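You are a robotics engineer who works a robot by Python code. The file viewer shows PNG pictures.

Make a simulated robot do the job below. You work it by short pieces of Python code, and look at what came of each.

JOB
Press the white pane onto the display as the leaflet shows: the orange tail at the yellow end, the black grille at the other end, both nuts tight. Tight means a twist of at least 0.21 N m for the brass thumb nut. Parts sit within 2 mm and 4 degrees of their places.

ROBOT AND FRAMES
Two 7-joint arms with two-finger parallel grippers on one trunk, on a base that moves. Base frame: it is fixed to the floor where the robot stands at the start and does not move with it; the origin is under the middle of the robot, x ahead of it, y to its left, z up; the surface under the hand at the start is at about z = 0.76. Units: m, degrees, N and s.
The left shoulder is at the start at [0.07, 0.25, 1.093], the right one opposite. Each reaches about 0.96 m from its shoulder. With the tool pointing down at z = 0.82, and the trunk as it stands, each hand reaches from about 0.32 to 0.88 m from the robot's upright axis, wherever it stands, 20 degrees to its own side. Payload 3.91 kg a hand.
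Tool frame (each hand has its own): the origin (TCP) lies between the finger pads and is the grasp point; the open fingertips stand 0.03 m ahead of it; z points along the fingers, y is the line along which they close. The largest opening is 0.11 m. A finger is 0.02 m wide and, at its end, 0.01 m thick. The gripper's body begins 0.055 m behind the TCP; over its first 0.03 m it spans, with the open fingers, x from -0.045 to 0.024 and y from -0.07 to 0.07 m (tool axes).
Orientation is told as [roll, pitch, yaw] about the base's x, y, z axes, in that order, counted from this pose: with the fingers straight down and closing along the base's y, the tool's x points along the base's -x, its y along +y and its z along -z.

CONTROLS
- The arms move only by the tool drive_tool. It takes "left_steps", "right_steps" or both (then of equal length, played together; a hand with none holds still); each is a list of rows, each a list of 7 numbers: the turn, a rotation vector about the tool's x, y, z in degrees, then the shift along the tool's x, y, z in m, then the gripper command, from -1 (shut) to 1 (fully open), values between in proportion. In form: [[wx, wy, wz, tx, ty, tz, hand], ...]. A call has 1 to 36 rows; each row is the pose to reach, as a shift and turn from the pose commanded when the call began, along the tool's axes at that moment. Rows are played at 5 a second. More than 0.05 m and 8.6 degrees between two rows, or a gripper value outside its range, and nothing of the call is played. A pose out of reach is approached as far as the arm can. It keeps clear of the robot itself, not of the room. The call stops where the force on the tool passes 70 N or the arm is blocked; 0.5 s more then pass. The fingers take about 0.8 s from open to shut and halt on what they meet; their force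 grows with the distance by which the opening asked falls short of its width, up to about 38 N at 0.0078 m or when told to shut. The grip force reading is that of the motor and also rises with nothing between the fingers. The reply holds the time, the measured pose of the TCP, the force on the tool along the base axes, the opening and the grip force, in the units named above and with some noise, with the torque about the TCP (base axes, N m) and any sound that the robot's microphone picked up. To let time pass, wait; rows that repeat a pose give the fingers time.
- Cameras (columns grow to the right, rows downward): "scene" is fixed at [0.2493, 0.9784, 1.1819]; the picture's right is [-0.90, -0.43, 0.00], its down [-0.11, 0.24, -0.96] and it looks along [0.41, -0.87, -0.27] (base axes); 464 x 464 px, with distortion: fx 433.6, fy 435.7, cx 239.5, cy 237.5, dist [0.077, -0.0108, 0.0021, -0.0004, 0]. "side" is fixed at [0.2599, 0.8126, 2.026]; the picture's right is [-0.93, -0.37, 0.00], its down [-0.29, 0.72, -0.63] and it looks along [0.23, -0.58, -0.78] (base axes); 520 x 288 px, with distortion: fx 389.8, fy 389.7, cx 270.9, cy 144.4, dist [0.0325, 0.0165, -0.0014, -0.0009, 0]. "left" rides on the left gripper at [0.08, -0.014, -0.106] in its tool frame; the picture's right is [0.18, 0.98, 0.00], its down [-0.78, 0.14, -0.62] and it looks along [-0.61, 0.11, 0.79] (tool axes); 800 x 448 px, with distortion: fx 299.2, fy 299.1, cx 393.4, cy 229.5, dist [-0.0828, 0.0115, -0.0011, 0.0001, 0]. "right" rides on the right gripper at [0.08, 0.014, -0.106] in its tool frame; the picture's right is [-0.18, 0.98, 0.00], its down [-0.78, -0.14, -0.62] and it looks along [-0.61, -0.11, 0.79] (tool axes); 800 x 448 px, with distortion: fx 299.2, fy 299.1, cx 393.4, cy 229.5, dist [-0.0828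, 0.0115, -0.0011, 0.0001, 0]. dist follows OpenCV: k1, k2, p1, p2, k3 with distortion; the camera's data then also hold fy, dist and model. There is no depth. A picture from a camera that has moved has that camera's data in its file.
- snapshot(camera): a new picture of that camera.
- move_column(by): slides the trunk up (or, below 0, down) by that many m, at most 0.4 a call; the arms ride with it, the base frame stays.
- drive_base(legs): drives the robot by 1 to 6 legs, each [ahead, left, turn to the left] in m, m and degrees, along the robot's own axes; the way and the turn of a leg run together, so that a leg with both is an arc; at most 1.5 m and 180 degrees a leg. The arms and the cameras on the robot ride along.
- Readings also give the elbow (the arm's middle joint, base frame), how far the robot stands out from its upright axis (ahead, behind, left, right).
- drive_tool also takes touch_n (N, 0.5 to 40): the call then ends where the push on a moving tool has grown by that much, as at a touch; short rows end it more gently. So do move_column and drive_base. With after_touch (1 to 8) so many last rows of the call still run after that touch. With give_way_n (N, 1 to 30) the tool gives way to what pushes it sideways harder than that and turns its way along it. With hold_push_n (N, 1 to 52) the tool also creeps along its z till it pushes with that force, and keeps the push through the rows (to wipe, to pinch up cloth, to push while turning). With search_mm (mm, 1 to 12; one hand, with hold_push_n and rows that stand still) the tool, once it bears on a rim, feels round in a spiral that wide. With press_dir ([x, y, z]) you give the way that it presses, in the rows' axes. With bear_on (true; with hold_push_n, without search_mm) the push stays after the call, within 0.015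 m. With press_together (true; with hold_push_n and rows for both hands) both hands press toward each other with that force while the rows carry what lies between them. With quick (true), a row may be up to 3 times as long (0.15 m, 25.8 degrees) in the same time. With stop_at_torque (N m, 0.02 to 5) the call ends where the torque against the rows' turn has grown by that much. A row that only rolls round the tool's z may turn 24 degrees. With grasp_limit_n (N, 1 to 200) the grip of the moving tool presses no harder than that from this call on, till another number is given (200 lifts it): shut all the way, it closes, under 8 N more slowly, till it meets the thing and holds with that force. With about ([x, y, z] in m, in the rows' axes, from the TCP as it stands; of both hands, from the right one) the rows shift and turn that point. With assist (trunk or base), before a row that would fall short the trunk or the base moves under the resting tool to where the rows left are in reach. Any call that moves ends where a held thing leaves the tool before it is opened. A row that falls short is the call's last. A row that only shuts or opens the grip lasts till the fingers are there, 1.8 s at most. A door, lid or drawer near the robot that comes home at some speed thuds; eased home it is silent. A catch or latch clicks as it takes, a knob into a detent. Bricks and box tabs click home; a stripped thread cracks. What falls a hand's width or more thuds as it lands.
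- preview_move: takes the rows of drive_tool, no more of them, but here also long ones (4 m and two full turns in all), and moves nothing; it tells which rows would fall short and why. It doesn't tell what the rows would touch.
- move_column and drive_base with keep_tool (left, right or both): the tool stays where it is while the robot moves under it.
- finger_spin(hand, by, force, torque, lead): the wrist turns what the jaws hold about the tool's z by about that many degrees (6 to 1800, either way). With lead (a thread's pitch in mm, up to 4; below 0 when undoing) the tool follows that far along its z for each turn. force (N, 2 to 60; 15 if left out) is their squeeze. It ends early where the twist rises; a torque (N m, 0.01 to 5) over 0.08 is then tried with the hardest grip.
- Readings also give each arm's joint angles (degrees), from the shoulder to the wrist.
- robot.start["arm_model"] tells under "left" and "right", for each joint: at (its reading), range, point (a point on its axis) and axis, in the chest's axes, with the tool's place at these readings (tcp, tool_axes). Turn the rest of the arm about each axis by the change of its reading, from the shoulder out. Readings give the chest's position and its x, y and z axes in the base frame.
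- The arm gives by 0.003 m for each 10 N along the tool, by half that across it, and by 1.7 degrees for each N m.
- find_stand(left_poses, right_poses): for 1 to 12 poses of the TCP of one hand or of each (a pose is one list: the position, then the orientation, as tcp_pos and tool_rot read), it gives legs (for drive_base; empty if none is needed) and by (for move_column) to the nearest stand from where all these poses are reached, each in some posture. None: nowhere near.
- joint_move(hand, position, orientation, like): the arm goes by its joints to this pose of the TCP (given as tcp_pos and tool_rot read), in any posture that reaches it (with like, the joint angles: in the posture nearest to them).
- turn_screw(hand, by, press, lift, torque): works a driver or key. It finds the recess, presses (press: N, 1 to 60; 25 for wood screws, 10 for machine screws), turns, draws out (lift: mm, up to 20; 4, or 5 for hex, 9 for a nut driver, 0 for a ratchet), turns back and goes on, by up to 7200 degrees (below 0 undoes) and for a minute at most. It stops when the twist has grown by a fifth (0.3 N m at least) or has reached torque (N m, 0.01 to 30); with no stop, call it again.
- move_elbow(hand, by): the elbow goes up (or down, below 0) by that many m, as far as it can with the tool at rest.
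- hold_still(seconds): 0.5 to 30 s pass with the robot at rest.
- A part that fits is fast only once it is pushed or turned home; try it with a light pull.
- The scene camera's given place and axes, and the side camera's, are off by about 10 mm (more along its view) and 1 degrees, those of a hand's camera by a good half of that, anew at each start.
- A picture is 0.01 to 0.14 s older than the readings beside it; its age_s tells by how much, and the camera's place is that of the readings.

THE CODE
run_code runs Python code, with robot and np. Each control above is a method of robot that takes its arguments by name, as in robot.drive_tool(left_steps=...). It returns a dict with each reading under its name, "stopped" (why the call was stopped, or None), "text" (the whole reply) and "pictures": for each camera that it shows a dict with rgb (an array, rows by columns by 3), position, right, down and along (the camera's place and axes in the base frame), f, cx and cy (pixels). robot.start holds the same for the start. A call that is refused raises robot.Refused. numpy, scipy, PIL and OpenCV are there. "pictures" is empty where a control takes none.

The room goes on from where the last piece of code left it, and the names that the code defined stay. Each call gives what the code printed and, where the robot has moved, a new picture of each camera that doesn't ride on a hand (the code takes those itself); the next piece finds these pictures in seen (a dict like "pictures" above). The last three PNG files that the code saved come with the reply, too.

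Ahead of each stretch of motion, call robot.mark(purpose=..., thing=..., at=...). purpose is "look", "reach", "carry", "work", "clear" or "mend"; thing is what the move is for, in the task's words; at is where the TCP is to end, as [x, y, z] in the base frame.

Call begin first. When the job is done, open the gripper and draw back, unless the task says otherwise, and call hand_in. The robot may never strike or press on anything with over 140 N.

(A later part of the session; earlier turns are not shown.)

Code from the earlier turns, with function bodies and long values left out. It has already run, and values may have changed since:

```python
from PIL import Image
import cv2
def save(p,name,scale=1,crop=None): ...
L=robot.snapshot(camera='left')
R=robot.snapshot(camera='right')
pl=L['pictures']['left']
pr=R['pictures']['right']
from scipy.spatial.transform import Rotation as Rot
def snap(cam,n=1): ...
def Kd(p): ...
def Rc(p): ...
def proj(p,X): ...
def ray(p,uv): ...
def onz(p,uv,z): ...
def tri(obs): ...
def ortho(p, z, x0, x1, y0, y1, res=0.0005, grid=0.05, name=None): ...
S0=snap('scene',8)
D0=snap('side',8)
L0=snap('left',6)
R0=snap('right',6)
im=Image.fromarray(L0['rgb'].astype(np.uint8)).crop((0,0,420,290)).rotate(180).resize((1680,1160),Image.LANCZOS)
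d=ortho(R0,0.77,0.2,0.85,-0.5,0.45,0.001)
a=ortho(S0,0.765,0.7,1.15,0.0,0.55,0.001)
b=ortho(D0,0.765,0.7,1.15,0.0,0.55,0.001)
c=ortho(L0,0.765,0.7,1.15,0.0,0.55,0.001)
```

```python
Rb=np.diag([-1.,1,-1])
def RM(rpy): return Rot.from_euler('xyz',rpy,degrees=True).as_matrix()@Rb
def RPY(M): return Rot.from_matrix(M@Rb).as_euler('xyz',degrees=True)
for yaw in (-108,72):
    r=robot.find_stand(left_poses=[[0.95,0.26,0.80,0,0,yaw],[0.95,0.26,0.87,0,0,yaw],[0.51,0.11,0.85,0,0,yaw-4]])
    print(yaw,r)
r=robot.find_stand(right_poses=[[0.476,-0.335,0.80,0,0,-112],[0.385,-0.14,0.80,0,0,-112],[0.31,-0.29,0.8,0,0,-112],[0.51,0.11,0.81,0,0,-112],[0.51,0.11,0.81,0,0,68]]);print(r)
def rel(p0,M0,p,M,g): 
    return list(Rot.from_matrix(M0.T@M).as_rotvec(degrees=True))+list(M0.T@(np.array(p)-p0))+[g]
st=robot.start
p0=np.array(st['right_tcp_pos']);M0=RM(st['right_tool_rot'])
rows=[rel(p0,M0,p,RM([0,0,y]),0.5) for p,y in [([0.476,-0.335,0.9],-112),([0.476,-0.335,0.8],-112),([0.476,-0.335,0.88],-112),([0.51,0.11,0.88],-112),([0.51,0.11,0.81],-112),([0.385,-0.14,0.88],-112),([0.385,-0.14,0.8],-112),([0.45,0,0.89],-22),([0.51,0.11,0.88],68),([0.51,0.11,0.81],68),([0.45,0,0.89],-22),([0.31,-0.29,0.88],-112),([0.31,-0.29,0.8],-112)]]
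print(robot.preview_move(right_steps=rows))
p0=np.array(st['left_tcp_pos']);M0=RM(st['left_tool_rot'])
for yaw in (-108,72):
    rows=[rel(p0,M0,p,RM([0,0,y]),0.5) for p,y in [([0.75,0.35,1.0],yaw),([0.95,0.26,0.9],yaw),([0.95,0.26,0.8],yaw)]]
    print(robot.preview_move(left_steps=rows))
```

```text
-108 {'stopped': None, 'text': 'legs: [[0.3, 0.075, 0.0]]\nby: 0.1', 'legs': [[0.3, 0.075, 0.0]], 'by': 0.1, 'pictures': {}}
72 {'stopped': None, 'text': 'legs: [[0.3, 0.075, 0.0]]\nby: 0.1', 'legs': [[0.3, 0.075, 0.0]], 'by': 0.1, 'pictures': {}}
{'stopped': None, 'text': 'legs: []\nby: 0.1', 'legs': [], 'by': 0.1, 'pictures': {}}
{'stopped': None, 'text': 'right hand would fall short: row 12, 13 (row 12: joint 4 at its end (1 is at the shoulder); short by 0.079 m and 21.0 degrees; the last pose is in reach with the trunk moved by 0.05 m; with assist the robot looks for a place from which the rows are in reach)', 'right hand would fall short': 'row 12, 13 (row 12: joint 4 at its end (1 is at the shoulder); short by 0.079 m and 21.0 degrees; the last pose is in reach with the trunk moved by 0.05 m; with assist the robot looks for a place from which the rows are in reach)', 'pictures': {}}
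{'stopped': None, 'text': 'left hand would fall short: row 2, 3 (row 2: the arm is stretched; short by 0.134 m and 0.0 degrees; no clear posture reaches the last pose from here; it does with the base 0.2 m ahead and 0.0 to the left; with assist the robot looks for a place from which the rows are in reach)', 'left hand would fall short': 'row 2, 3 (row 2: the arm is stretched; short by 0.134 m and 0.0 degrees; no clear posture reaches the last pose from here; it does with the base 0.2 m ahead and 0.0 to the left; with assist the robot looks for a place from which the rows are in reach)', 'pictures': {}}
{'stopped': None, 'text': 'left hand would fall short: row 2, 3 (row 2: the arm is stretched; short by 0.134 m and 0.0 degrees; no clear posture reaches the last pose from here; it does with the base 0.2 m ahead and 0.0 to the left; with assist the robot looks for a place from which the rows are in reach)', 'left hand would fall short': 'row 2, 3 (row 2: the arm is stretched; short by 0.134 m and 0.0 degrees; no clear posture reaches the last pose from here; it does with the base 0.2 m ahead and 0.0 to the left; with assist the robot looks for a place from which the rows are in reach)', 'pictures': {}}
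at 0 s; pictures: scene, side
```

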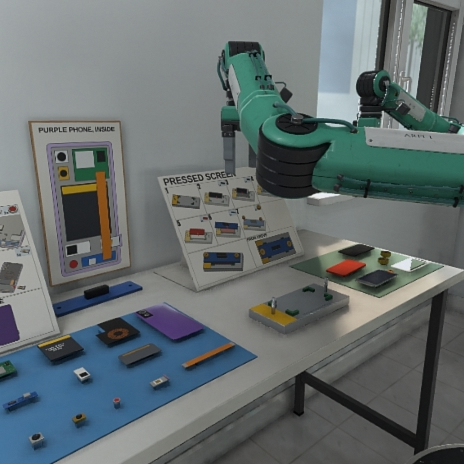

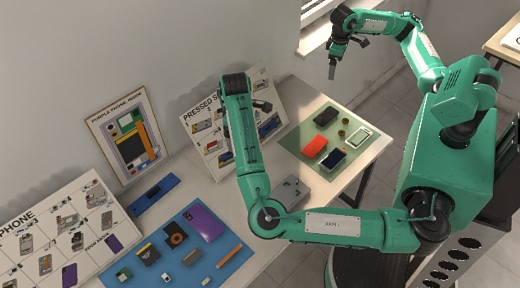

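```python
from scipy.interpolate import PchipInterpolator, CubicSpline
state=dict(robot.start); LOG=[]
def upd(r):
    for k,v in r.items():
        if k not in('pictures',): state[k]=v
    LOG.append({k:v for k,v in r.items() if k!='pictures'})
    return r
def pose(h): return np.array(state[h+'_tcp_pos'],float), np.array(state[h+'_tool_rot'],float)
G={'left':1.0,'right':1.0}
def gv(w): return float(np.clip(w/0.055-1,-1,1))
def show(h,r=None):
    print('t',state['clock'],'stopped:',state.get('stopped'),'|',h,state[h+'_tcp_pos'],state[h+'_tool_rot'],'F',state[h+'_force'],'T',state[h+'_wrist_torque'],'open',state[h+'_opening'],'gf',state[h+'_grip_force'],'J',state[h+'_joint angles'],[ (k,v) for k,v in (r or {}).items() if 'sound' in k or 'hear' in k])
def plan(h,wps,g=None,v=0.04,w=7.5,n=None,blend=0.03,gspan=(0,0.8)):
    """wps: list of [x,y,z,r,p,y]; rounded corners, eased timing"""
    p0,e0=pose(h); M0=RM(e0)
    P=np.array([np.r_[p0,e0]]+[list(x) for x in wps],float)
    P[0,5]+=360*np.round((P[1,5]-P[0,5])/360) if abs(P[1,5]-P[0,5])>270 else 0
    pts=[P[0]]
    for i in range(1,len(P)-1):
        a,b,c=P[i-1],P[i],P[i+1]
        fa=min(0.5,blend/max(np.linalg.norm(a[:3]-b[:3]),1e-6)); fc=min(0.5,blend/max(np.linalg.norm(c[:3]-b[:3]),1e-6))
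        A=b+(a-b)*fa; C=b+(c-b)*fc
        for t in np.linspace(0,1,12): pts.append((1-t)**2*A+2*t*(1-t)*b+t*t*C)
    pts.append(P[-1]); pts=np.array(pts)
    d=np.maximum(np.linalg.norm(np.diff(pts[:,:3],axis=0),axis=1)/v,np.linalg.norm(np.diff(pts[:,3:],axis=0),axis=1)/w)+1e-9
    s=np.r_[0,np.cumsum(d)]
    def prof(n):
        u=np.minimum(1,np.minimum(np.arange(1,n+1),np.arange(n,0,-1))/3.); return u
    if n is None:
        n=1
        while prof(n).sum()<s[-1]: n+=1
    u=np.cumsum(prof(n)); u=u/u[-1]*s[-1]
    g0=G[h]; g1=g0 if g is None else g
    rows=[]
    for i,x in enumerate(u):
        q=np.array([np.interp(x,s,pts[:,k]) for k in range(6)])
        f=np.clip(((i+1)/n-gspan[0])/(gspan[1]-gspan[0]),0,1)
        rows.append([float(t) for t in rel(p0,M0,q[:3],RM(q[3:]),g0+(g1-g0)*f)])
    return rows
def run(h,rows,**kw):
    r=upd(robot.drive_tool(**{h+'_steps':rows},**kw)); G[h]=rows[-1][6]; show(h,r); return r
def go(h,wps,g=None,v=0.04,w=7.5,n=None,blend=0.03,gspan=(0,0.8),**kw):
    return run(h,plan(h,wps,g,v,w,n,blend,gspan),**kw)
V={}
def look(h,name,n=4):
    p=snap(h,n); p['tcp'],p['rot']=pose(h); p['open']=state[h+'_opening']; p['hand']=h; V[name]=p
    M=RM(p['rot']); print(name,'cam in tool',np.round(M.T@(p['position']-p['tcp']),4),np.round(M.T@p['along'],4),np.round(M.T@p['right'],4))
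    return p
for i in range(3):
    q=robot.snapshot(camera='right')['pictures']['right']; print(q['position'],q['along'])
look('right','r0',6); look('left','l0',6)
robot.mark(purpose='reach',thing='black pad',at=[0.474,-0.335,0.80])
r=upd(robot.move_column(by=0.1,keep_tool='right')); print(r['text'])
r=go('right',[[0.472,-0.336,0.93,0,0,-80]],g=gv(0.095))
print(r['text']); print(r['pictures'].keys())
save(look('right','r1'),'r.png',2)
```

```text
[ 0.3878 -0.3277  1.1673] [ 0.6043 -0.1083 -0.7893]
[ 0.3878 -0.3277  1.1673] [ 0.6043 -0.1083 -0.7893]
[ 0.3878 -0.3277  1.1673] [ 0.6043 -0.1083 -0.7893]
r0 cam in tool [ 0.0782  0.0133 -0.1044] [-0.6071 -0.1083  0.7872] [-0.1774  0.9841 -0.0015]
l0 cam in tool [ 0.0803 -0.0139 -0.1064] [-0.6063  0.1088  0.7878] [0.1785 0.9839 0.0015]
clock: 2.0
left_tcp_pos: [0.653, 0.1154, 1.1896]
left_tool_rot: [0.1, 0.1, 0.1]
left_force: [-0.3, 0.0, -0.2]
left_wrist_torque: [0.0, 0.01, 0.01]
left_opening: 0.11
left_grip_force: 0.2
left_joint angles: [93.9, 22.1, -66.2, 78.0, 88.1, -115.4, 56.3]
left_elbow: [0.4466, 0.383, 1.2217]
right_tcp_pos: [0.4667, -0.3419, 1.0613]
right_tool_rot: [0.1, 0.2, 0.0]
right_force: [-0.1, 0.2, -0.6]
right_wrist_torque: [0.02, 0.02, -0.01]
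right_opening: 0.11
right_grip_force: 0.1
right_joint angles: [77.2, 68.6, -64.3, 122.3, -86.6, 104.0, -126.8]
right_elbow: [0.2323, -0.6151, 1.1633]
trunk travel left (down, up): [-0.628, 0.312]
robot x, y, heading: [-0.0036, 0.0033, -0.0]
stands out: [0.71, 0.29, 0.467, 0.696]
chest position: [0.0052, -0.0015, 1.19]
chest axes: [[1.0, 0.0, -0.0039], [0.0, 1.0, 0.001], [0.0039, -0.001, 1.0]]
t 5.6 stopped: None | right [0.4692, -0.3336, 0.9301] [0.2, -0.3, -80.1] F [0.4, -0.5, 0.2] T [0.01, 0.05, -0.01] open 0.0939 gf 0.1 J [63.4, 67.8, -70.3, 121.8, -101.4, 90.7, -47.7] []
clock: 5.6
left_tcp_pos: [0.653, 0.1154, 1.1898]
left_tool_rot: [0.1, 0.1, 0.1]
left_force: [0.6, 0.2, 0.7]
left_wrist_torque: [-0.01, 0.02, 0.0]
left_opening: 0.11
left_grip_force: 0.1
left_joint angles: [93.7, 22.1, -66.2, 78.1, 88.0, -115.3, 56.3]
left_elbow: [0.4458, 0.3851, 1.2246]
right_tcp_pos: [0.4692, -0.3336, 0.9301]
right_tool_rot: [0.2, -0.3, -80.1]
right_force: [0.4, -0.5, 0.2]
right_wrist_torque: [0.01, 0.05, -0.01]
right_opening: 0.0939
right_grip_force: 0.1
right_joint angles: [63.4, 67.8, -70.3, 121.8, -101.4, 90.7, -47.7]
right_elbow: [0.2254, -0.6122, 1.1234]
right joints allow a turn about the tool's z of: [220.0, -120.0]
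trunk travel left (down, up): [-0.628, 0.312]
robot x, y, heading: [-0.0036, 0.0033, -0.0]
stands out: [0.71, 0.29, 0.468, 0.693]
chest position: [0.0042, -0.0013, 1.1919]
chest axes: [[1.0, 0.0, -0.0039], [0.0, 1.0, 0.001], [0.0039, -0.001, 1.0]]
dict_keys([])
r1 cam in tool [ 0.0784  0.0159 -0.1078] [-0.6028 -0.1114  0.79  ] [-0.1783  0.984   0.0028]
at 6 s; pictures: scene, side, r.png
```

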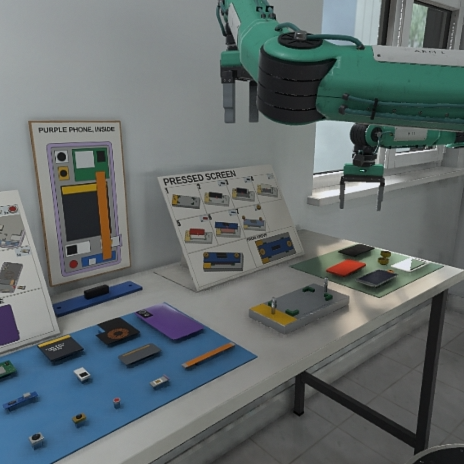

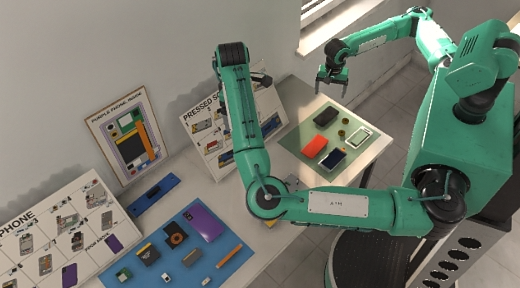

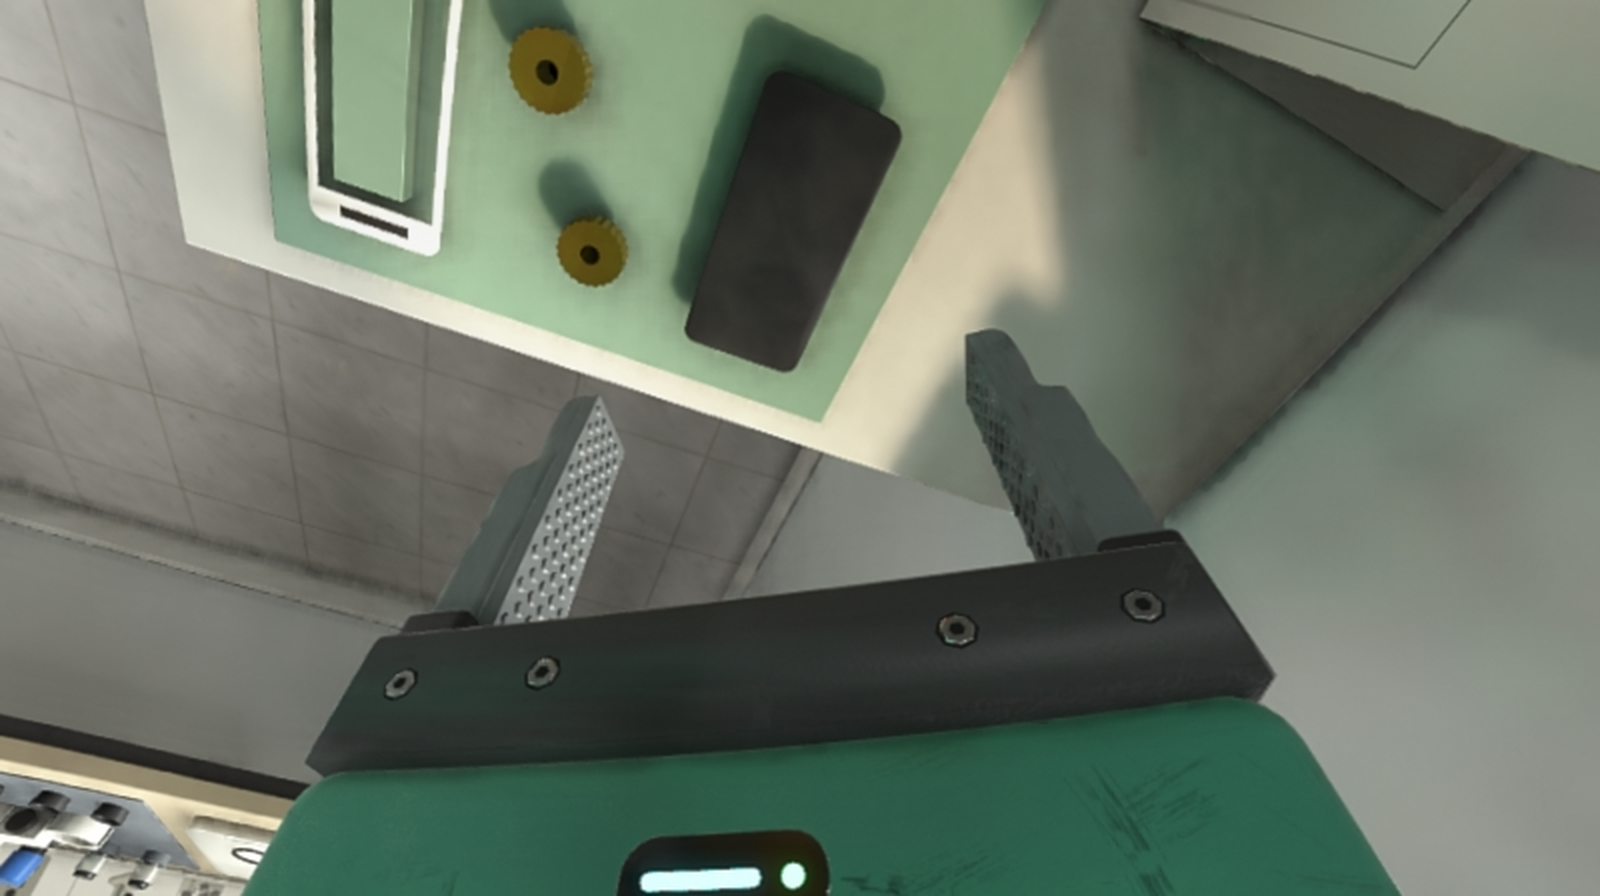

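```python
def zoom(p,pts,h=12,s=12,name='z.png',marks=None,cols=5,gain=1.0):
    tiles=[]
    for i,(u,v) in enumerate(pts):
        q=p[i] if isinstance(p,list) else p
        u0=int(round(u));v0=int(round(v))
        xs=u0+(np.arange(2*h*s)-h*s)/s; ys=v0+(np.arange(2*h*s)-h*s)/s
        X,Y=np.meshgrid(xs,ys)
        t=cv2.remap(q['rgb'].astype(np.float32),X.astype(np.float32),Y.astype(np.float32),cv2.INTER_CUBIC)
        t=np.clip(t*gain,0,255).astype(np.uint8).copy()
        for k in range(-h,h):
            ln=8 if k%5==0 else 3
            cv2.line(t,((k+h)*s,2*h*s-1),((k+h)*s,2*h*s-ln),(255,0,255),1); cv2.line(t,(0,(k+h)*s),(ln,(k+h)*s),(255,0,255),1)
        cv2.drawMarker(t,(int(round((u-u0+h)*s)),int(round((v-v0+h)*s))),(255,0,0),cv2.MARKER_CROSS,9,1)
        cv2.putText(t,'%.1f,%.1f'%(u,v),(12,14),0,0.45,(255,0,255),1)
        t[:, -1]=255; t[-1]=255
        tiles.append(t)
    while len(tiles)%cols: tiles.append(np.zeros_like(tiles[0]))
    Image.fromarray(np.vstack([np.hstack(tiles[i:i+cols]) for i in range(0,len(tiles),cols)])).save(name)
nomR=dict(V['r0']); nomR.update(position=np.array([0.08,0.014,-0.106]),right=np.array([-0.178,0.984,0]),along=np.array([-0.605,-0.1095,0.7885])); nomR['down']=np.cross(nomR['along'],nomR['right'])
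for o in (0.11,0.0939):
    print(proj(nomR,[[0.01,-o/2,0.03],[-0.01,-o/2,0.03],[0.01,o/2,0.03],[-0.01,o/2,0.03]]).round(1))
zoom([V['r0']]*4+[V['r1']]*4,[(285,200),(298,227),(498,163),(497,196),(299,198),(312,226),(482.5,167),(482.5,200)],cols=4,s=14,gain=1.4)
print(tri([(V['r0'],(325,118)),(V['r1'],(411,210.5))]))
print(tri([(V['r0'],(383,11.3)),(V['r1'],(294.5,127))]))
S1=snap('scene',8)
save(S1,'s.png',8,(150,155,310,295))
```

```text
[[289.  192.5]
 [302.4 222.3]
 [500.7 158.2]
 [499.5 192.7]]
[[303.2 190.1]
 [315.7 220.2]
 [484.3 160.7]
 [484.3 194.9]]
(array([ 0.49055172, -0.43669896,  0.77146844]), [array([ 0.2, -1.3]), array([1.3, 0.8])])
(array([ 0.38882949, -0.33776813,  0.79074186]), [array([ 0.8, -1.2]), array([1.3, 1.2])])
at 6 s; pictures: z.png, s.png
```

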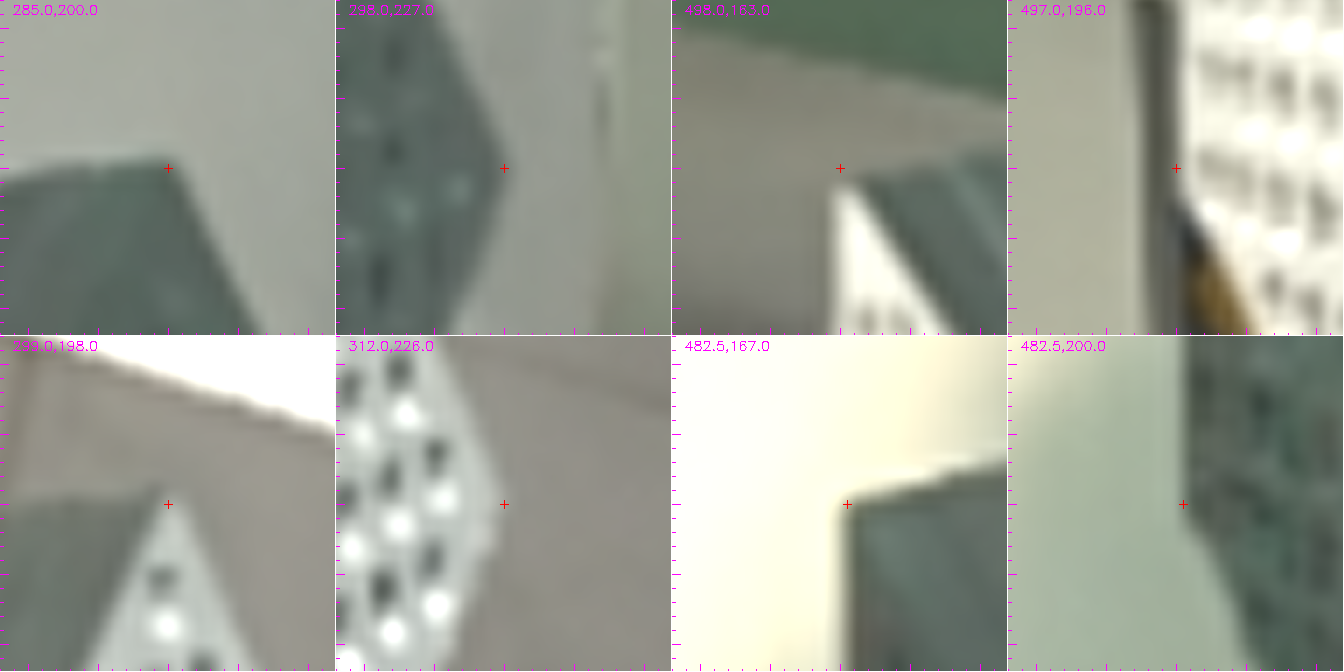

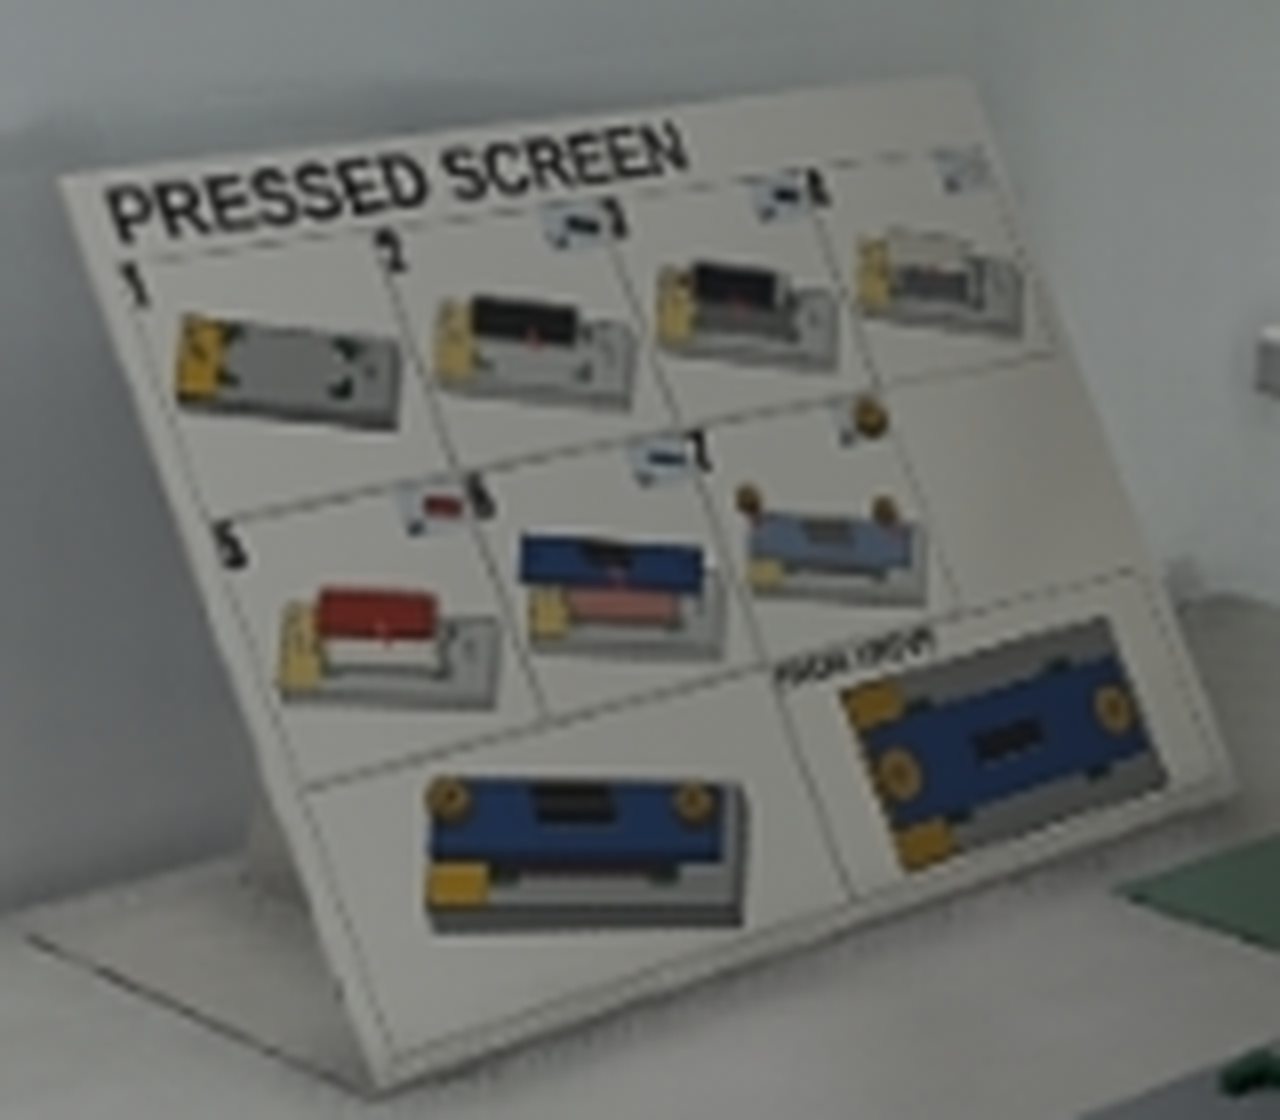

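```python
from scipy.optimize import least_squares
from scipy.ndimage import map_coordinates, gaussian_filter1d
def nomcam(h):
    s=1 if h=='right' else -1
    r=np.array([-0.178*s,0.984,0]); a=np.array([-0.605,-0.1095*s,0.7885]); d=np.cross(a,r)
    u,_,vt=np.linalg.svd(np.array([r,d,a])); return np.array([0.08,0.014*s,-0.106]),u@vt
CAL={'right':np.zeros(6),'left':np.zeros(6)}
def toolcam(p,cal=None):
    h=p['hand']; c=CAL[h] if cal is None else cal
    t,C=nomcam(h); C=C@Rot.from_rotvec(c[3:6]).as_matrix().T
    q=dict(p); q.update(position=t+c[:3],right=C[0],down=C[1],along=C[2]); return q
def toolpose(p,src):
    if src=='tcp': return p['tcp'],RM(p['rot'])
    t,C=nomcam(p['hand']); M=Rc(p).T@C; return p['position']-M@t,M
SRC='tcp'
def wcam(p,cal=None,src=None,dp=None):
    q=toolcam(p,cal); t,M=toolpose(p,src or SRC)
    if dp is not None: t=t+dp[:3]; M=Rot.from_rotvec(dp[3:]).as_matrix()@M
    q.update(position=t+M@q['position'],right=M@q['right'],down=M@q['down'],along=M@q['along']); return q
def rr_outline(Lx,W,r,step=0.002):
    pts=[];ns=[]
    a=Lx/2-r;b=W/2-r
    for k,(cx,cy) in enumerate([(a,b),(-a,b),(-a,-b),(a,-b)]):
        for t in np.linspace(0,90,5)[1:-1]+90*k:
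            n=np.array([np.cos(np.radians(t)),np.sin(np.radians(t))]); pts.append(np.array([cx,cy])+r*n); ns.append(n)
    for x in np.arange(-a,a+1e-9,step):
        pts+= [np.array([x,W/2]),np.array([x,-W/2])]; ns+=[np.array([0,1.]),np.array([0,-1.])]
    for y in np.arange(-b,b+1e-9,step):
        pts+= [np.array([Lx/2,y]),np.array([-Lx/2,y])]; ns+=[np.array([1.,0]),np.array([-1.,0])]
    return np.array(pts),np.array(ns)
def R2(deg): c,s=np.cos(np.radians(deg)),np.sin(np.radians(deg)); return np.array([[c,-s],[s,c]])
def edge_search(p,uv,nn,rng=4,pol=0,minamp=4):
    ts=np.arange(-rng-2,rng+2.01,0.25)
    U=uv[:,0,None]+nn[:,0,None]*ts; Vv=uv[:,1,None]+nn[:,1,None]*ts
    H,W_=p['rgb'].shape[:2]
    ok=(U.min(1)>0)&(U.max(1)<W_-1)&(Vv.min(1)>0)&(Vv.max(1)<H-1)
    pr=np.stack([map_coordinates(p['rgb'][...,c],[Vv,U],order=1,mode='nearest') for c in range(3)],-1)
    g=gaussian_filter1d(pr,2.5,axis=1,order=1)*4
    m=np.linalg.norm(g,axis=-1)
    if np.ndim(pol): m=g@(np.array(pol,float)/np.linalg.norm(pol))
    elif pol: m=m*(np.sign(g.sum(-1))==pol)
    mm=m.copy(); mm[:,:8]=0; mm[:,-8:]=0
    i=np.clip(mm.argmax(1),1,len(ts)-2); k=np.arange(len(i))
    a,b,c=m[k,i-1],m[k,i],m[k,i+1]
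    ok&=(b>=a)&(b>=c)&(b>minamp)
    t=ts[i]+0.25*np.clip(0.5*(a-c)/(a-2*b+c-1e-9),-1,1)
    return uv+nn*t[:,None],ok
def rr_edges(c,m,rng=4,pol=0,keep=None):
    # m: x,y,ztop,ang(long axis),L,W,r,th
    P,N=rr_outline(m[4],m[5],m[6])
    if keep is not None: k=keep(P,N); P=P[k];N=N[k]
    P=P@R2(m[3]).T+m[:2]; N=N@R2(m[3]).T
    facing=((c['position'][:2]-P)*N).sum(1)>0
    z=np.where(facing,m[2]-m[7],m[2]); X=np.c_[P,z]
    T=np.c_[-N[:,1],N[:,0],0*z]
    uv=proj(c,X); t=proj(c,X+1e-4*T)-uv; nn=np.c_[t[:,1],-t[:,0]]; nn/=np.linalg.norm(nn,axis=1)[:,None]+1e-12
    o=proj(c,X+1e-4*np.c_[N,0*z])-uv; sc=(o*nn).sum(1)/1e-4; nn*=np.sign(sc)[:,None]
    e,ok=edge_search(c,uv,nn,rng,pol)
    return e[ok],np.abs(sc[ok])
def rr_sd(P,m):
    q=np.abs((P[:,:2]-m[:2])@R2(m[3]))-[m[4]/2-m[6],m[5]/2-m[6]]
    return np.linalg.norm(np.maximum(q,0),axis=1)+np.minimum(q.max(1),0)-m[6]
def rr_res(c,m,E):
    v=ray(c,E[0]); o=c['position']
    f=lambda z:o+v*((z-o[2])/v[:,2])[:,None]
    return np.minimum(rr_sd(f(m[2]),m),rr_sd(f(m[2]-m[7]),m))*E[1]
def rr_fit(cs,m,free,rngs=(8,4,2,2),pol=0,keep=None):
    m=np.array(m,float)
    for rng in rngs:
        Es=[rr_edges(c,m,rng,pol,keep) for c in cs]
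        def f(x):
            mm=m.copy(); mm[free]=x; return np.concatenate([rr_res(c,mm,E) for c,E in zip(cs,Es)])
        s=least_squares(f,m[free],loss='soft_l1',f_scale=0.3,x_scale=np.array([1e-3,1e-3,1e-3,1,1e-3,1e-3,1e-3,1e-3])[free]); m[free]=s.x
    print('fit',np.round(m,4),'n',len(s.fun),'med',np.round(np.median(np.abs(s.fun)),2))
    return m,Es
def overlay(c,ms=(),pts=None,name='v.png',s=3,crop=(200,0,600,300),gain=1,uvs=None):
    im=cv2.resize(np.clip(c['rgb'][crop[1]:crop[3],crop[0]:crop[2]]*gain,0,255).astype(np.uint8),None,fx=s,fy=s,interpolation=cv2.INTER_CUBIC)
    def dot(uv,col):
        for u,v in uv:
            if abs(u)<5000: cv2.circle(im,(int(round((u-crop[0]+.5)*s-.5)),int(round((v-crop[1]+.5)*s-.5))),1,col,-1)
    for m in ms:
        P,N=rr_outline(m[4],m[5],m[6],0.004); P=P@R2(m[3]).T+m[:2]
        dot(proj(c,np.c_[P,np.full(len(P),m[2])]),(255,0,255))
    if pts is not None: dot(proj(c,pts),(255,0,0))
    if uvs is not None: dot(uvs,(0,255,255))
    if name: Image.fromarray(im).save(name)
    return im
FING={'right':[(0.11,[(285.3,199.4),(298.3,226.6),(497.9,164.0),(497.0,197.8)]),(0.0939,[(299.3,197.2),(311.8,225.5),(482.3,166.6),(482.3,200.5)])]}
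def fing_res(h,cal,hw,p):
    c=toolcam(p,cal); out=[]
    for o,uv in FING[h]:
        r=proj(c,[[hw,-o/2,0.03],[-hw,-o/2,0.03],[hw,o/2,0.03],[-hw,o/2,0.03]])-np.array(uv)
        out.append((r/np.array([[.4,.4],[.4,1.2],[.4,.4],[.4,1.2]])).ravel())
    return np.concatenate(out)
PTS={'matFR':{'r0':(325,118),'r1':(411,210.5)},'nut1':{'r0':(383,11.3),'r1':(294.5,127)}}
for src in ('tcp','cam'):
    def f(x):
        cal=x[:6]; out=[cal[:3]/0.004,cal[3:]/0.01,[(x[6]-0.01)/0.0005],fing_res('right',cal,x[6],V['r0'])]
        for k,o in PTS.items():
            ob=[(wcam(V[n],cal,src),uv) for n,uv in o.items()]; X,_=tri(ob); out+=[(proj(c,X)[0]-uv)/0.8 for c,uv in ob]
        return np.concatenate(out)
    s=least_squares(f,np.r_[np.zeros(6),0.01],x_scale=1e-3); print(src,s.x.round(4),s.cost)
    for k,o in PTS.items(): print(k,tri([(wcam(V[n],s.x[:6],src),uv) for n,uv in o.items()]))
    cs=[wcam(V[n],s.x[:6],src) for n in ('r0','r1')]
    m,Es=rr_fit(cs,[0.474,-0.334,0.778,68,0.118,0.058,0.006,0.003],[0,1,2,3,4,5,6],pol=1)
    if src=='tcp': CAL['right']=s.x[:6]; mb=m; overlay(cs[1],[m],uvs=Es[1][0])
```

```text
tcp [ 0.0012  0.0022  0.0032 -0.0015 -0.0003  0.0046  0.0096] 4.683485143538558
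matFR (array([ 0.48964248, -0.43718308,  0.76185862]), [array([ 0., -0.]), array([0., 0.])])
nut1 (array([ 0.38607025, -0.33626858,  0.77906111]), [array([-0.1,  0.2]), array([-0.2, -0.2])])
fit [ 4.69800e-01 -3.32500e-01  7.75300e-01  6.76453e+01  1.22400e-01
  5.72000e-02  8.40000e-03  3.00000e-03] n 286 med 0.32
cam [ 0.0012  0.0019  0.0031 -0.0031  0.0001  0.0038  0.0096] 4.426915171561634
matFR (array([ 0.49092989, -0.43526295,  0.76649925]), [array([-0.,  0.]), array([-0., -0.])])
nut1 (array([ 0.38863081, -0.33597327,  0.78350632]), [array([-0.1,  0.1]), array([-0.1, -0.1])])
fit [ 4.71300e-01 -3.32200e-01  7.79600e-01  6.76615e+01  1.20800e-01
  5.66000e-02  9.00000e-03  3.00000e-03] n 283 med 0.29
at 6 s; pictures: v.png
```

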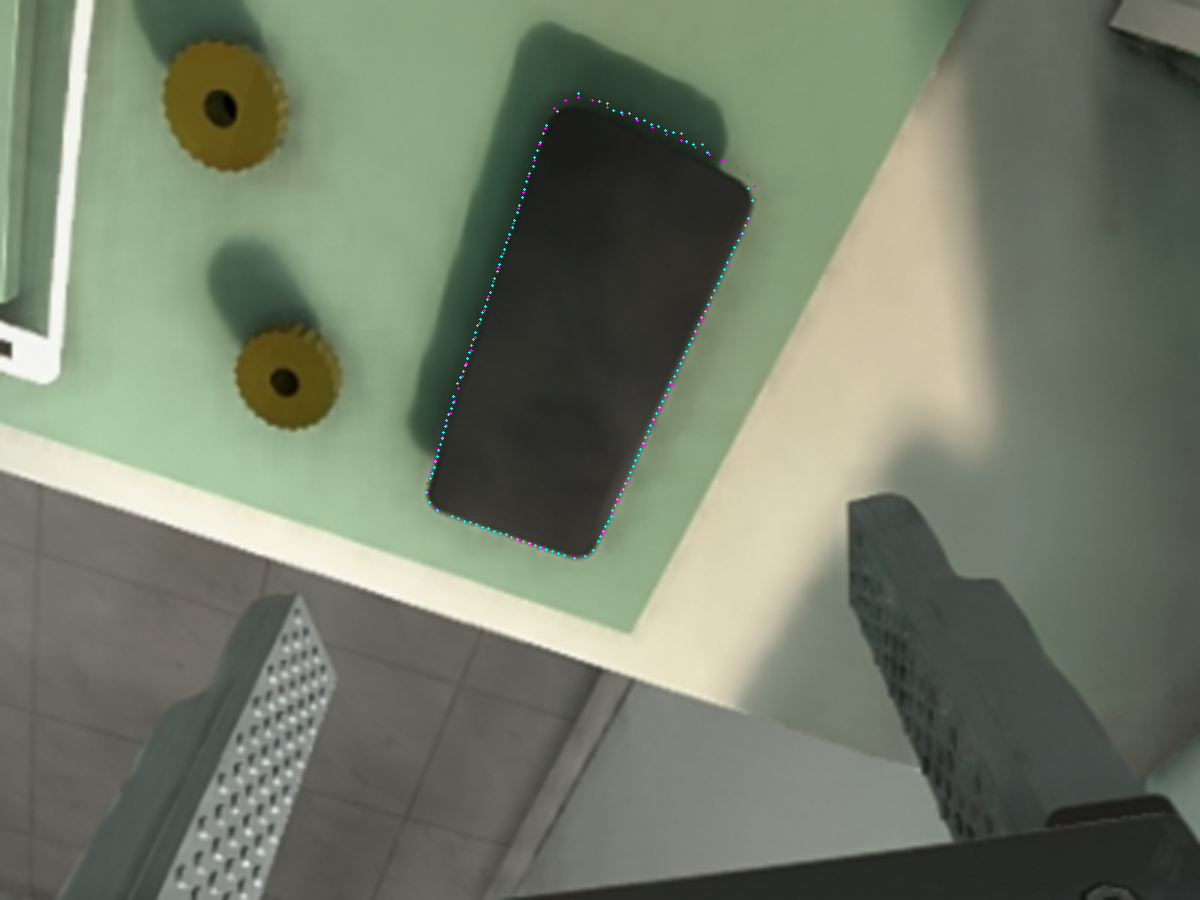

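```python
np.set_printoptions(suppress=True,linewidth=160)
r=go('right',[[0.4695,-0.334,0.842,0,0,-112.4]],g=gv(0.076))
p=look('right','r2'); save(p,'r.png',2)
```

```text
t 7.6 stopped: None | right [0.4719, -0.3353, 0.845] [-0.3, 0.2, -112.3] F [0.0, -0.4, -0.7] T [0.01, 0.0, 0.0] open 0.0752 gf 0.0 J [54.1, 65.6, -72.4, 117.3, -109.7, 82.6, -17.1] []
r2 cam in tool [ 0.0806  0.014  -0.1056] [-0.6048 -0.1101  0.7888] [-0.179   0.9839  0.    ]
at 8 s; pictures: scene, side, r.png
```

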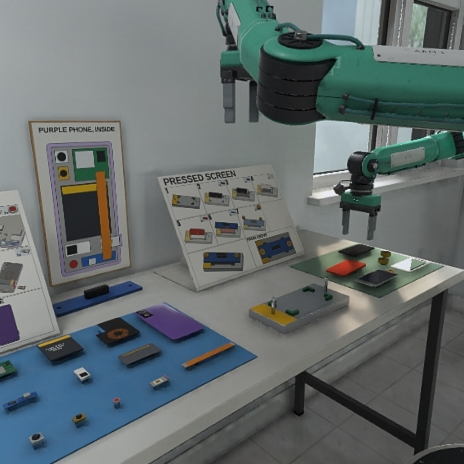

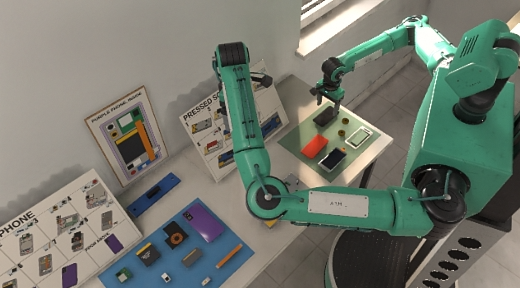

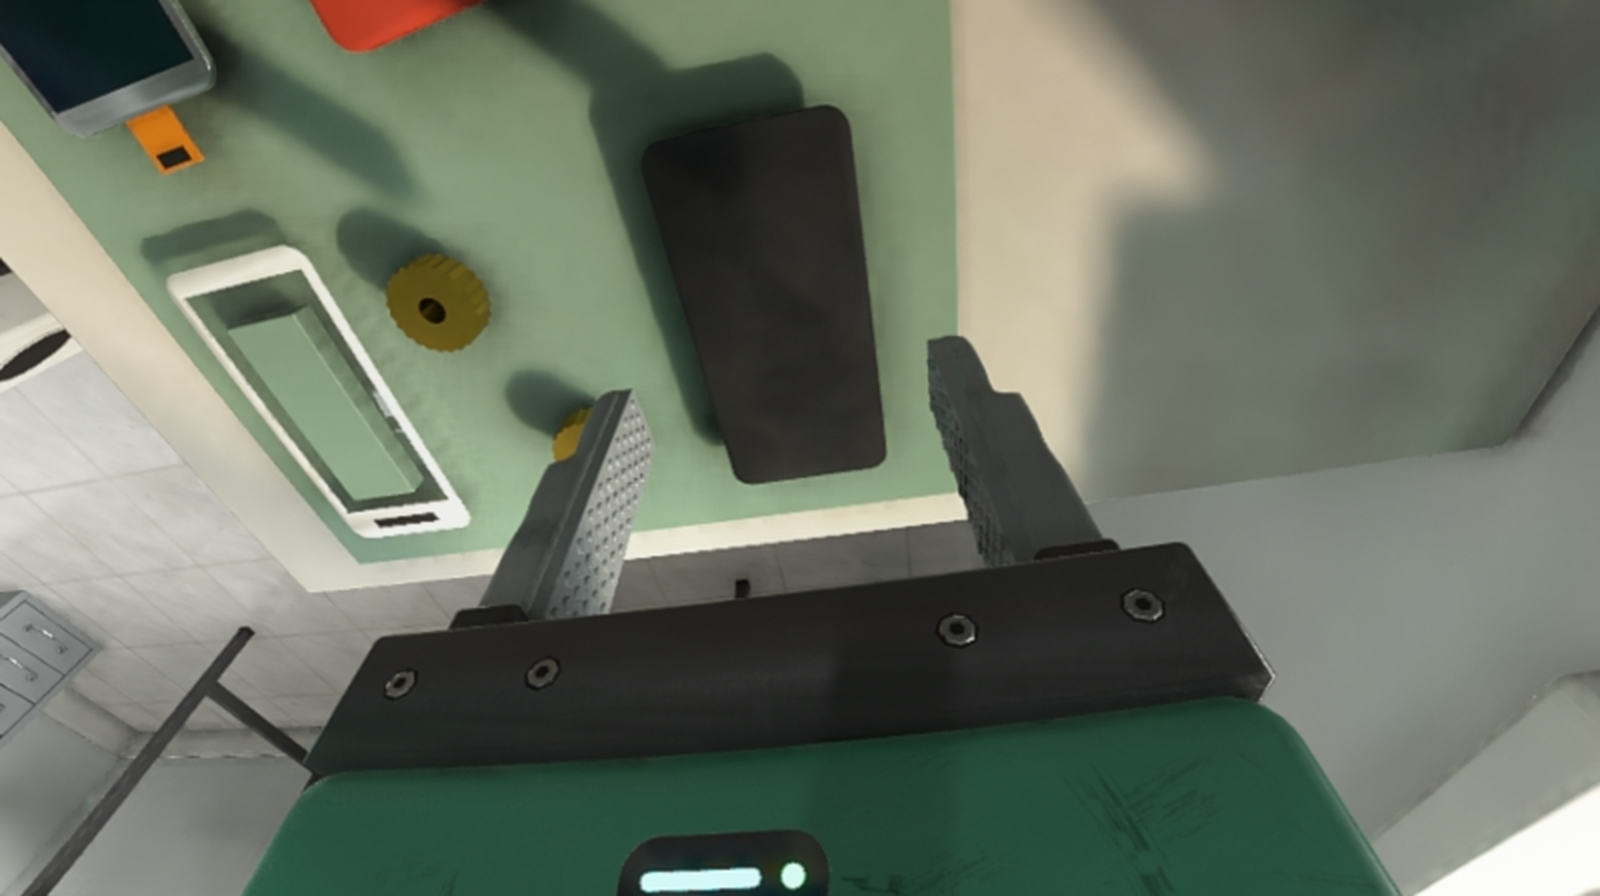

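```python
SRC='cam'
def pose(h):
    q=dict(robot.snapshot(camera=h)['pictures'][h]); q['hand']=h
    t,M=toolpose(q,'cam'); return t,RPY(M)
def look(h,name,n=4):
    p=snap(h,n); p['hand']=h; t,M=toolpose(p,'cam'); p['tcp'],p['rot']=t,RPY(M); p['open']=state[h+'_opening']; V[name]=p
    print(name,'settled tcp',t.round(4),p['rot'].round(2)); return p
for n in ('r0','r1','r2'):
    t,M=toolpose(V[n],'cam'); print(n,t.round(4),RPY(M).round(2),V[n]['tcp'])
def gmask(p):
    c=toolcam(p); m=np.zeros((448,800),np.uint8); o=p['open']/2
    for s in(-1,1):
        for (z0,z1,t) in [(0.012,0.0305,0.0115),(-0.06,0.012,0.019)]:
            X=[[x,s*y,z] for x in(-.011,.011) for y in(o-0.0005,o+t) for z in(z0,z1)]
            cv2.fillConvexPoly(m,cv2.convexHull(proj(c,X).round().astype(np.int32)),1)
    poly=np.array([(60,448),(150,380),(183,312),(595,266),(642,335),(705,448)])
    if p['hand']=='left': poly=np.array([(0,448),(0,420),(95,290),(150,228),(600,290),(700,448)])
    cv2.fillPoly(m,[poly.astype(np.int32)],1)
    return cv2.dilate(m,np.ones((7,7),np.uint8))
_rr_edges=rr_edges
def rr_edges(c,m,rng=4,pol=0,keep=None):
    e,s=_rr_edges(c,m,rng,pol,keep)
    if 'hand' in c and len(e):
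        k=gmask(c)[e[:,1].round().astype(int),e[:,0].round().astype(int)]==0; e=e[k]; s=s[k]
    return e,s
def darkblob(p,uv,h=9):
    u,v=int(round(uv[0])),int(round(uv[1])); v0=max(0,v-h); g=p['rgb'][v0:v+h+1,u-h:u+h+1].sum(-1)
    G_=cv2.resize(g,None,fx=8,fy=8,interpolation=cv2.INTER_CUBIC)
    bg=np.median(np.r_[g[0],g[-1],g[:,0],g[:,-1]]); th=G_.min()*0.35+bg*0.65
    n,lab,st,ce=cv2.connectedComponentsWithStats((G_<th).astype(np.uint8))
    i=lab[(v-v0)*8+4,h*8+4]
    return ((ce[i][0]+.5)/8-.5+u-h,(ce[i][1]+.5)/8-.5+v0)
PTS={'nut1':{'r0':darkblob(V['r0'],(383,11.3),7),'r1':darkblob(V['r1'],(294.5,127))},'nut2':{'r1':darkblob(V['r1'],(273,35.5)),'r2':darkblob(V['r2'],(216,155),11)},
 'matFR':{'r0':(325,118),'r1':(411,210.5)},'matNR':{'r1':(137.3,119.7),'r2':(178.7,281)},'tabNR':{'r1':(93,121),'r2':(154.5,295.7)}}
print(PTS)
ks=[(n,uv) for o in PTS.values() for n,uv in o.items()]+[('r2',(315.5,194.5)),('r2',(327,222)),('r2',(463.5,170)),('r2',(464.5,203))]
zoom([V[n] for n,_ in ks],[uv for _,uv in ks])
for src in('tcp','cam'):
    for k,o in PTS.items(): print(src,k,tri([(wcam(V[n],None,src),uv) for n,uv in o.items()]))
print(onz(wcam(V['r0']),[(550,167)],0.765))
```

```text
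r0 [ 0.4677 -0.3415  1.0612] [0.06 0.06 0.03] [ 0.4656 -0.341   1.0626]
r1 [ 0.471  -0.3345  0.9317] [  0.07  -0.14 -80.12] [ 0.4692 -0.3336  0.9301]
r2 [ 0.4721 -0.3347  0.8446] [  -0.3     0.21 -112.36] [ 0.4719 -0.3353  0.845 ]
{'nut1': {'r0': (np.float64(382.9723076316619), np.float64(11.352944654683064)), 'r1': (np.float64(294.5429434613725), np.float64(127.04032693137678))}, 'nut2': {'r1': (np.float64(273.2182619325646), np.float64(35.71924719019121)), 'r2': (np.float64(215.70308915851746), np.float64(154.8071124592539))}, 'matFR': {'r0': (325, 118), 'r1': (411, 210.5)}, 'matNR': {'r1': (137.3, 119.7), 'r2': (178.7, 281)}, 'tabNR': {'r1': (93, 121), 'r2': (154.5, 295.7)}}
tcp nut1 (array([ 0.3861094 , -0.33630332,  0.77907717]), [array([-0.1,  0.2]), array([-0.2, -0.2])])
tcp nut2 (array([ 0.38194777, -0.26797632,  0.77442402]), [array([0. , 0.6]), array([-0.4, -0.6])])
tcp matFR (array([ 0.48964248, -0.43718308,  0.76185862]), [array([ 0., -0.]), array([0., 0.])])
tcp matNR (array([ 0.23042596, -0.32886942,  0.76182746]), [array([0.1, 0.3]), array([-0.2, -0.2])])
tcp tabNR (array([ 0.17997607, -0.32842972,  0.75883199]), [array([0.2, 0.6]), array([-0.4, -0.4])])
cam nut1 (array([ 0.38864302, -0.33617317,  0.78362773]), [array([ 0. , -0.1]), array([0.1, 0. ])])
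cam nut2 (array([ 0.38311533, -0.26792187,  0.77537178]), [array([-0. , -0.4]), array([0.3, 0.4])])
cam matFR (array([ 0.49087005, -0.43569236,  0.76624344]), [array([ 0. , -0.1]), array([0.1, 0.1])])
cam matNR (array([ 0.22836725, -0.32946383,  0.76009644]), [array([-0.3, -0.8]), array([0.6, 0.5])])
cam tabNR (array([ 0.1764132 , -0.32918763,  0.75645351]), [array([-0.2, -0.5]), array([0.4, 0.3])])
[[ 0.61908381 -0.13045837  0.765     ]]
at 8 s; pictures: z.png
```

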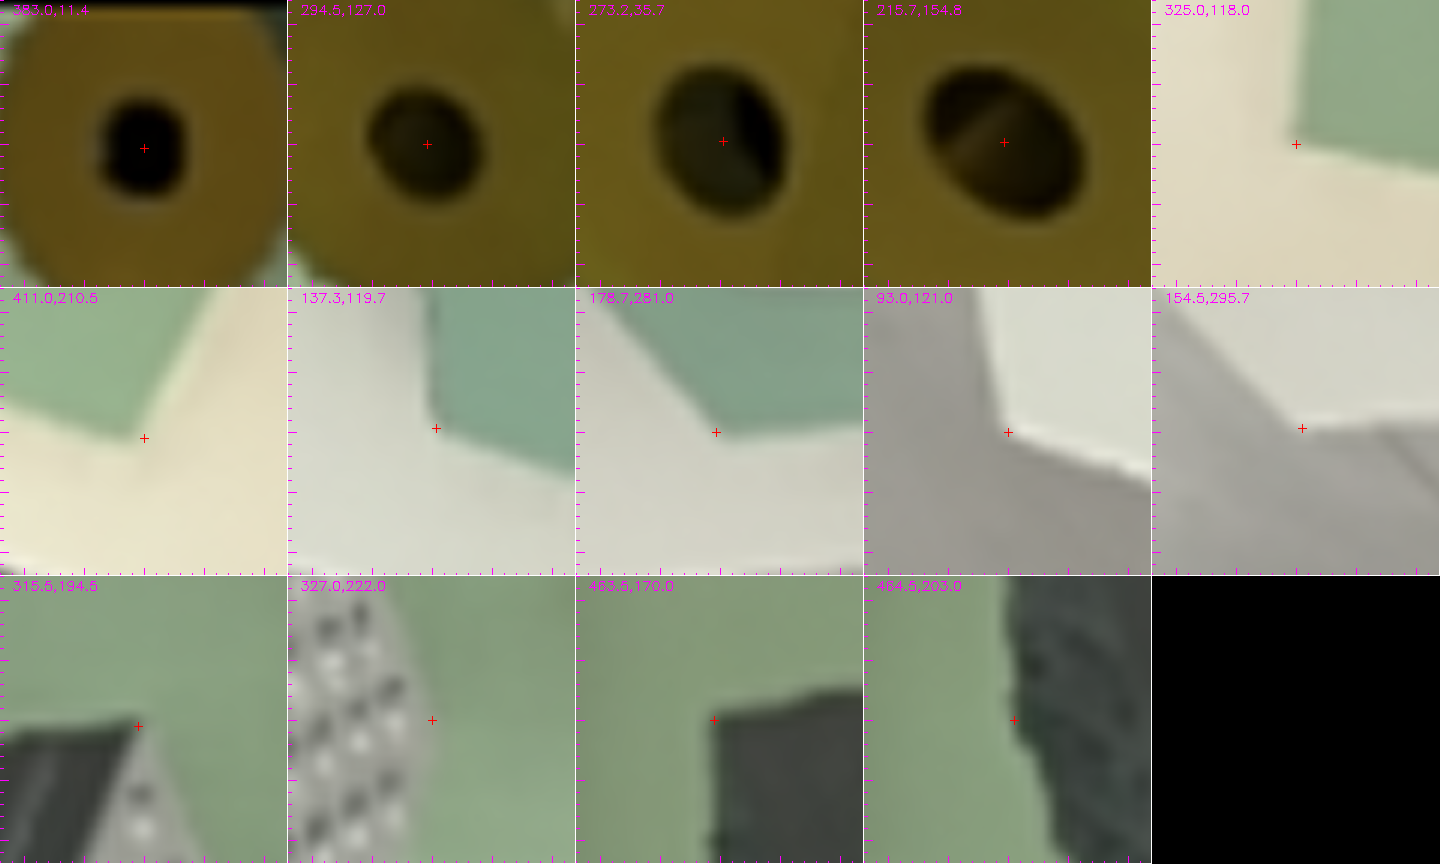

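```python
FING['right'].append((0.0752,[(315.9,193.6),(326.6,222),(463.2,169.4),(464.3,203)]))
PTS['matFR']={'r0':(324.8,118.1),'r1':(410.1,211.0)}; PTS['matNR']={'r1':(137.0,119.6),'r2':(179.1,281.8)}; PTS['tabNR']={'r1':(92.7,121.0),'r2':(154.0,295.9)}
def logp(c):
    q=dict(c); q['rgb']=60*np.log(c['rgb']+15); return q
FR=np.array([0.490,-0.4365]);NR=np.array([0.2295,-0.329]);FL=np.array([0.6195,-0.129])
mat=np.r_[(NR+FL)/2,0.763,67.4,np.linalg.norm(FL-FR),np.linalg.norm(FR-NR),0.0001,0.0]
cs={n:wcam(V[n]) for n in('r0','r1','r2')}
EM={};EB={};EP={}
mb0=np.array([0.4705,-0.334,0.776,67.6,0.117,0.057,0.007,0.003])
print(onz(cs['r2'],[(83,139),(149,120),(236,262),(179,270)],0.773))
mp0=np.array([0.308,-0.288,0.773,70,0.117,0.057,0.007,0.0015])
ims=[]
for n,c in cs.items():
    m,E=rr_fit([c],mat,[0,1,3],rngs=(5,3,3),pol=(1,-1,0),keep=lambda P,N:np.abs(N).max(1)>0.99); EM[n]=E[0]
    m2,E=rr_fit([logp(c)],mb0,[0,1,3,4,5,6],rngs=(7,6,3,2),pol=(0,1,0)); EB[n]=rr_edges(c,m2,2,(0,1,0))
    uv=np.vstack([EM[n][0],EB[n][0]])
    if n!='r0':
        m3,E=rr_fit([c],mp0,[0,1,3,5]+([4,6] if n=='r2' else []),rngs=(8,5,3,2),pol=(-1,-1,-1)); EP[n]=E[0]; uv=np.vstack([uv,E[0][0]])
    ims.append(overlay(c,uvs=uv,name=None,s=2,crop=(0,0,700,300)))
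Image.fromarray(np.vstack(ims)).save('v.png')
```

```text
[[ 0.31426436 -0.20809258  0.773     ]
 [ 0.36458513 -0.22859769  0.773     ]
 [ 0.31538775 -0.33774219  0.773     ]
 [ 0.26218787 -0.31627763  0.773     ]]
fit [ 0.426  -0.2295  0.763  67.5617  0.3337  0.2818  0.0001  0.    ] n 207 med 0.28
fit [ 0.4723 -0.3331  0.776  67.8502  0.1204  0.0571  0.0078  0.003 ] n 138 med 0.11
fit [ 0.4249 -0.2304  0.763  67.1983  0.3337  0.2818  0.0001  0.    ] n 289 med 0.15
fit [ 0.4706 -0.3342  0.776  67.6037  0.1205  0.0568  0.008   0.003 ] n 148 med 0.17
fit [ 0.3111 -0.2743  0.773  66.9225  0.117   0.0571  0.007   0.0015] n 116 med 0.08
fit [ 0.4281 -0.2304  0.763  66.9261  0.3337  0.2818  0.0001  0.    ] n 191 med 0.07
fit [ 0.4714 -0.3338  0.776  67.6383  0.1191  0.0565  0.0071  0.003 ] n 147 med 0.1
fit [ 0.2944 -0.3164  0.773  66.716   0.1741  0.0561 -0.0038  0.0015] n 128 med 0.09
at 8 s; pictures: v.png
```

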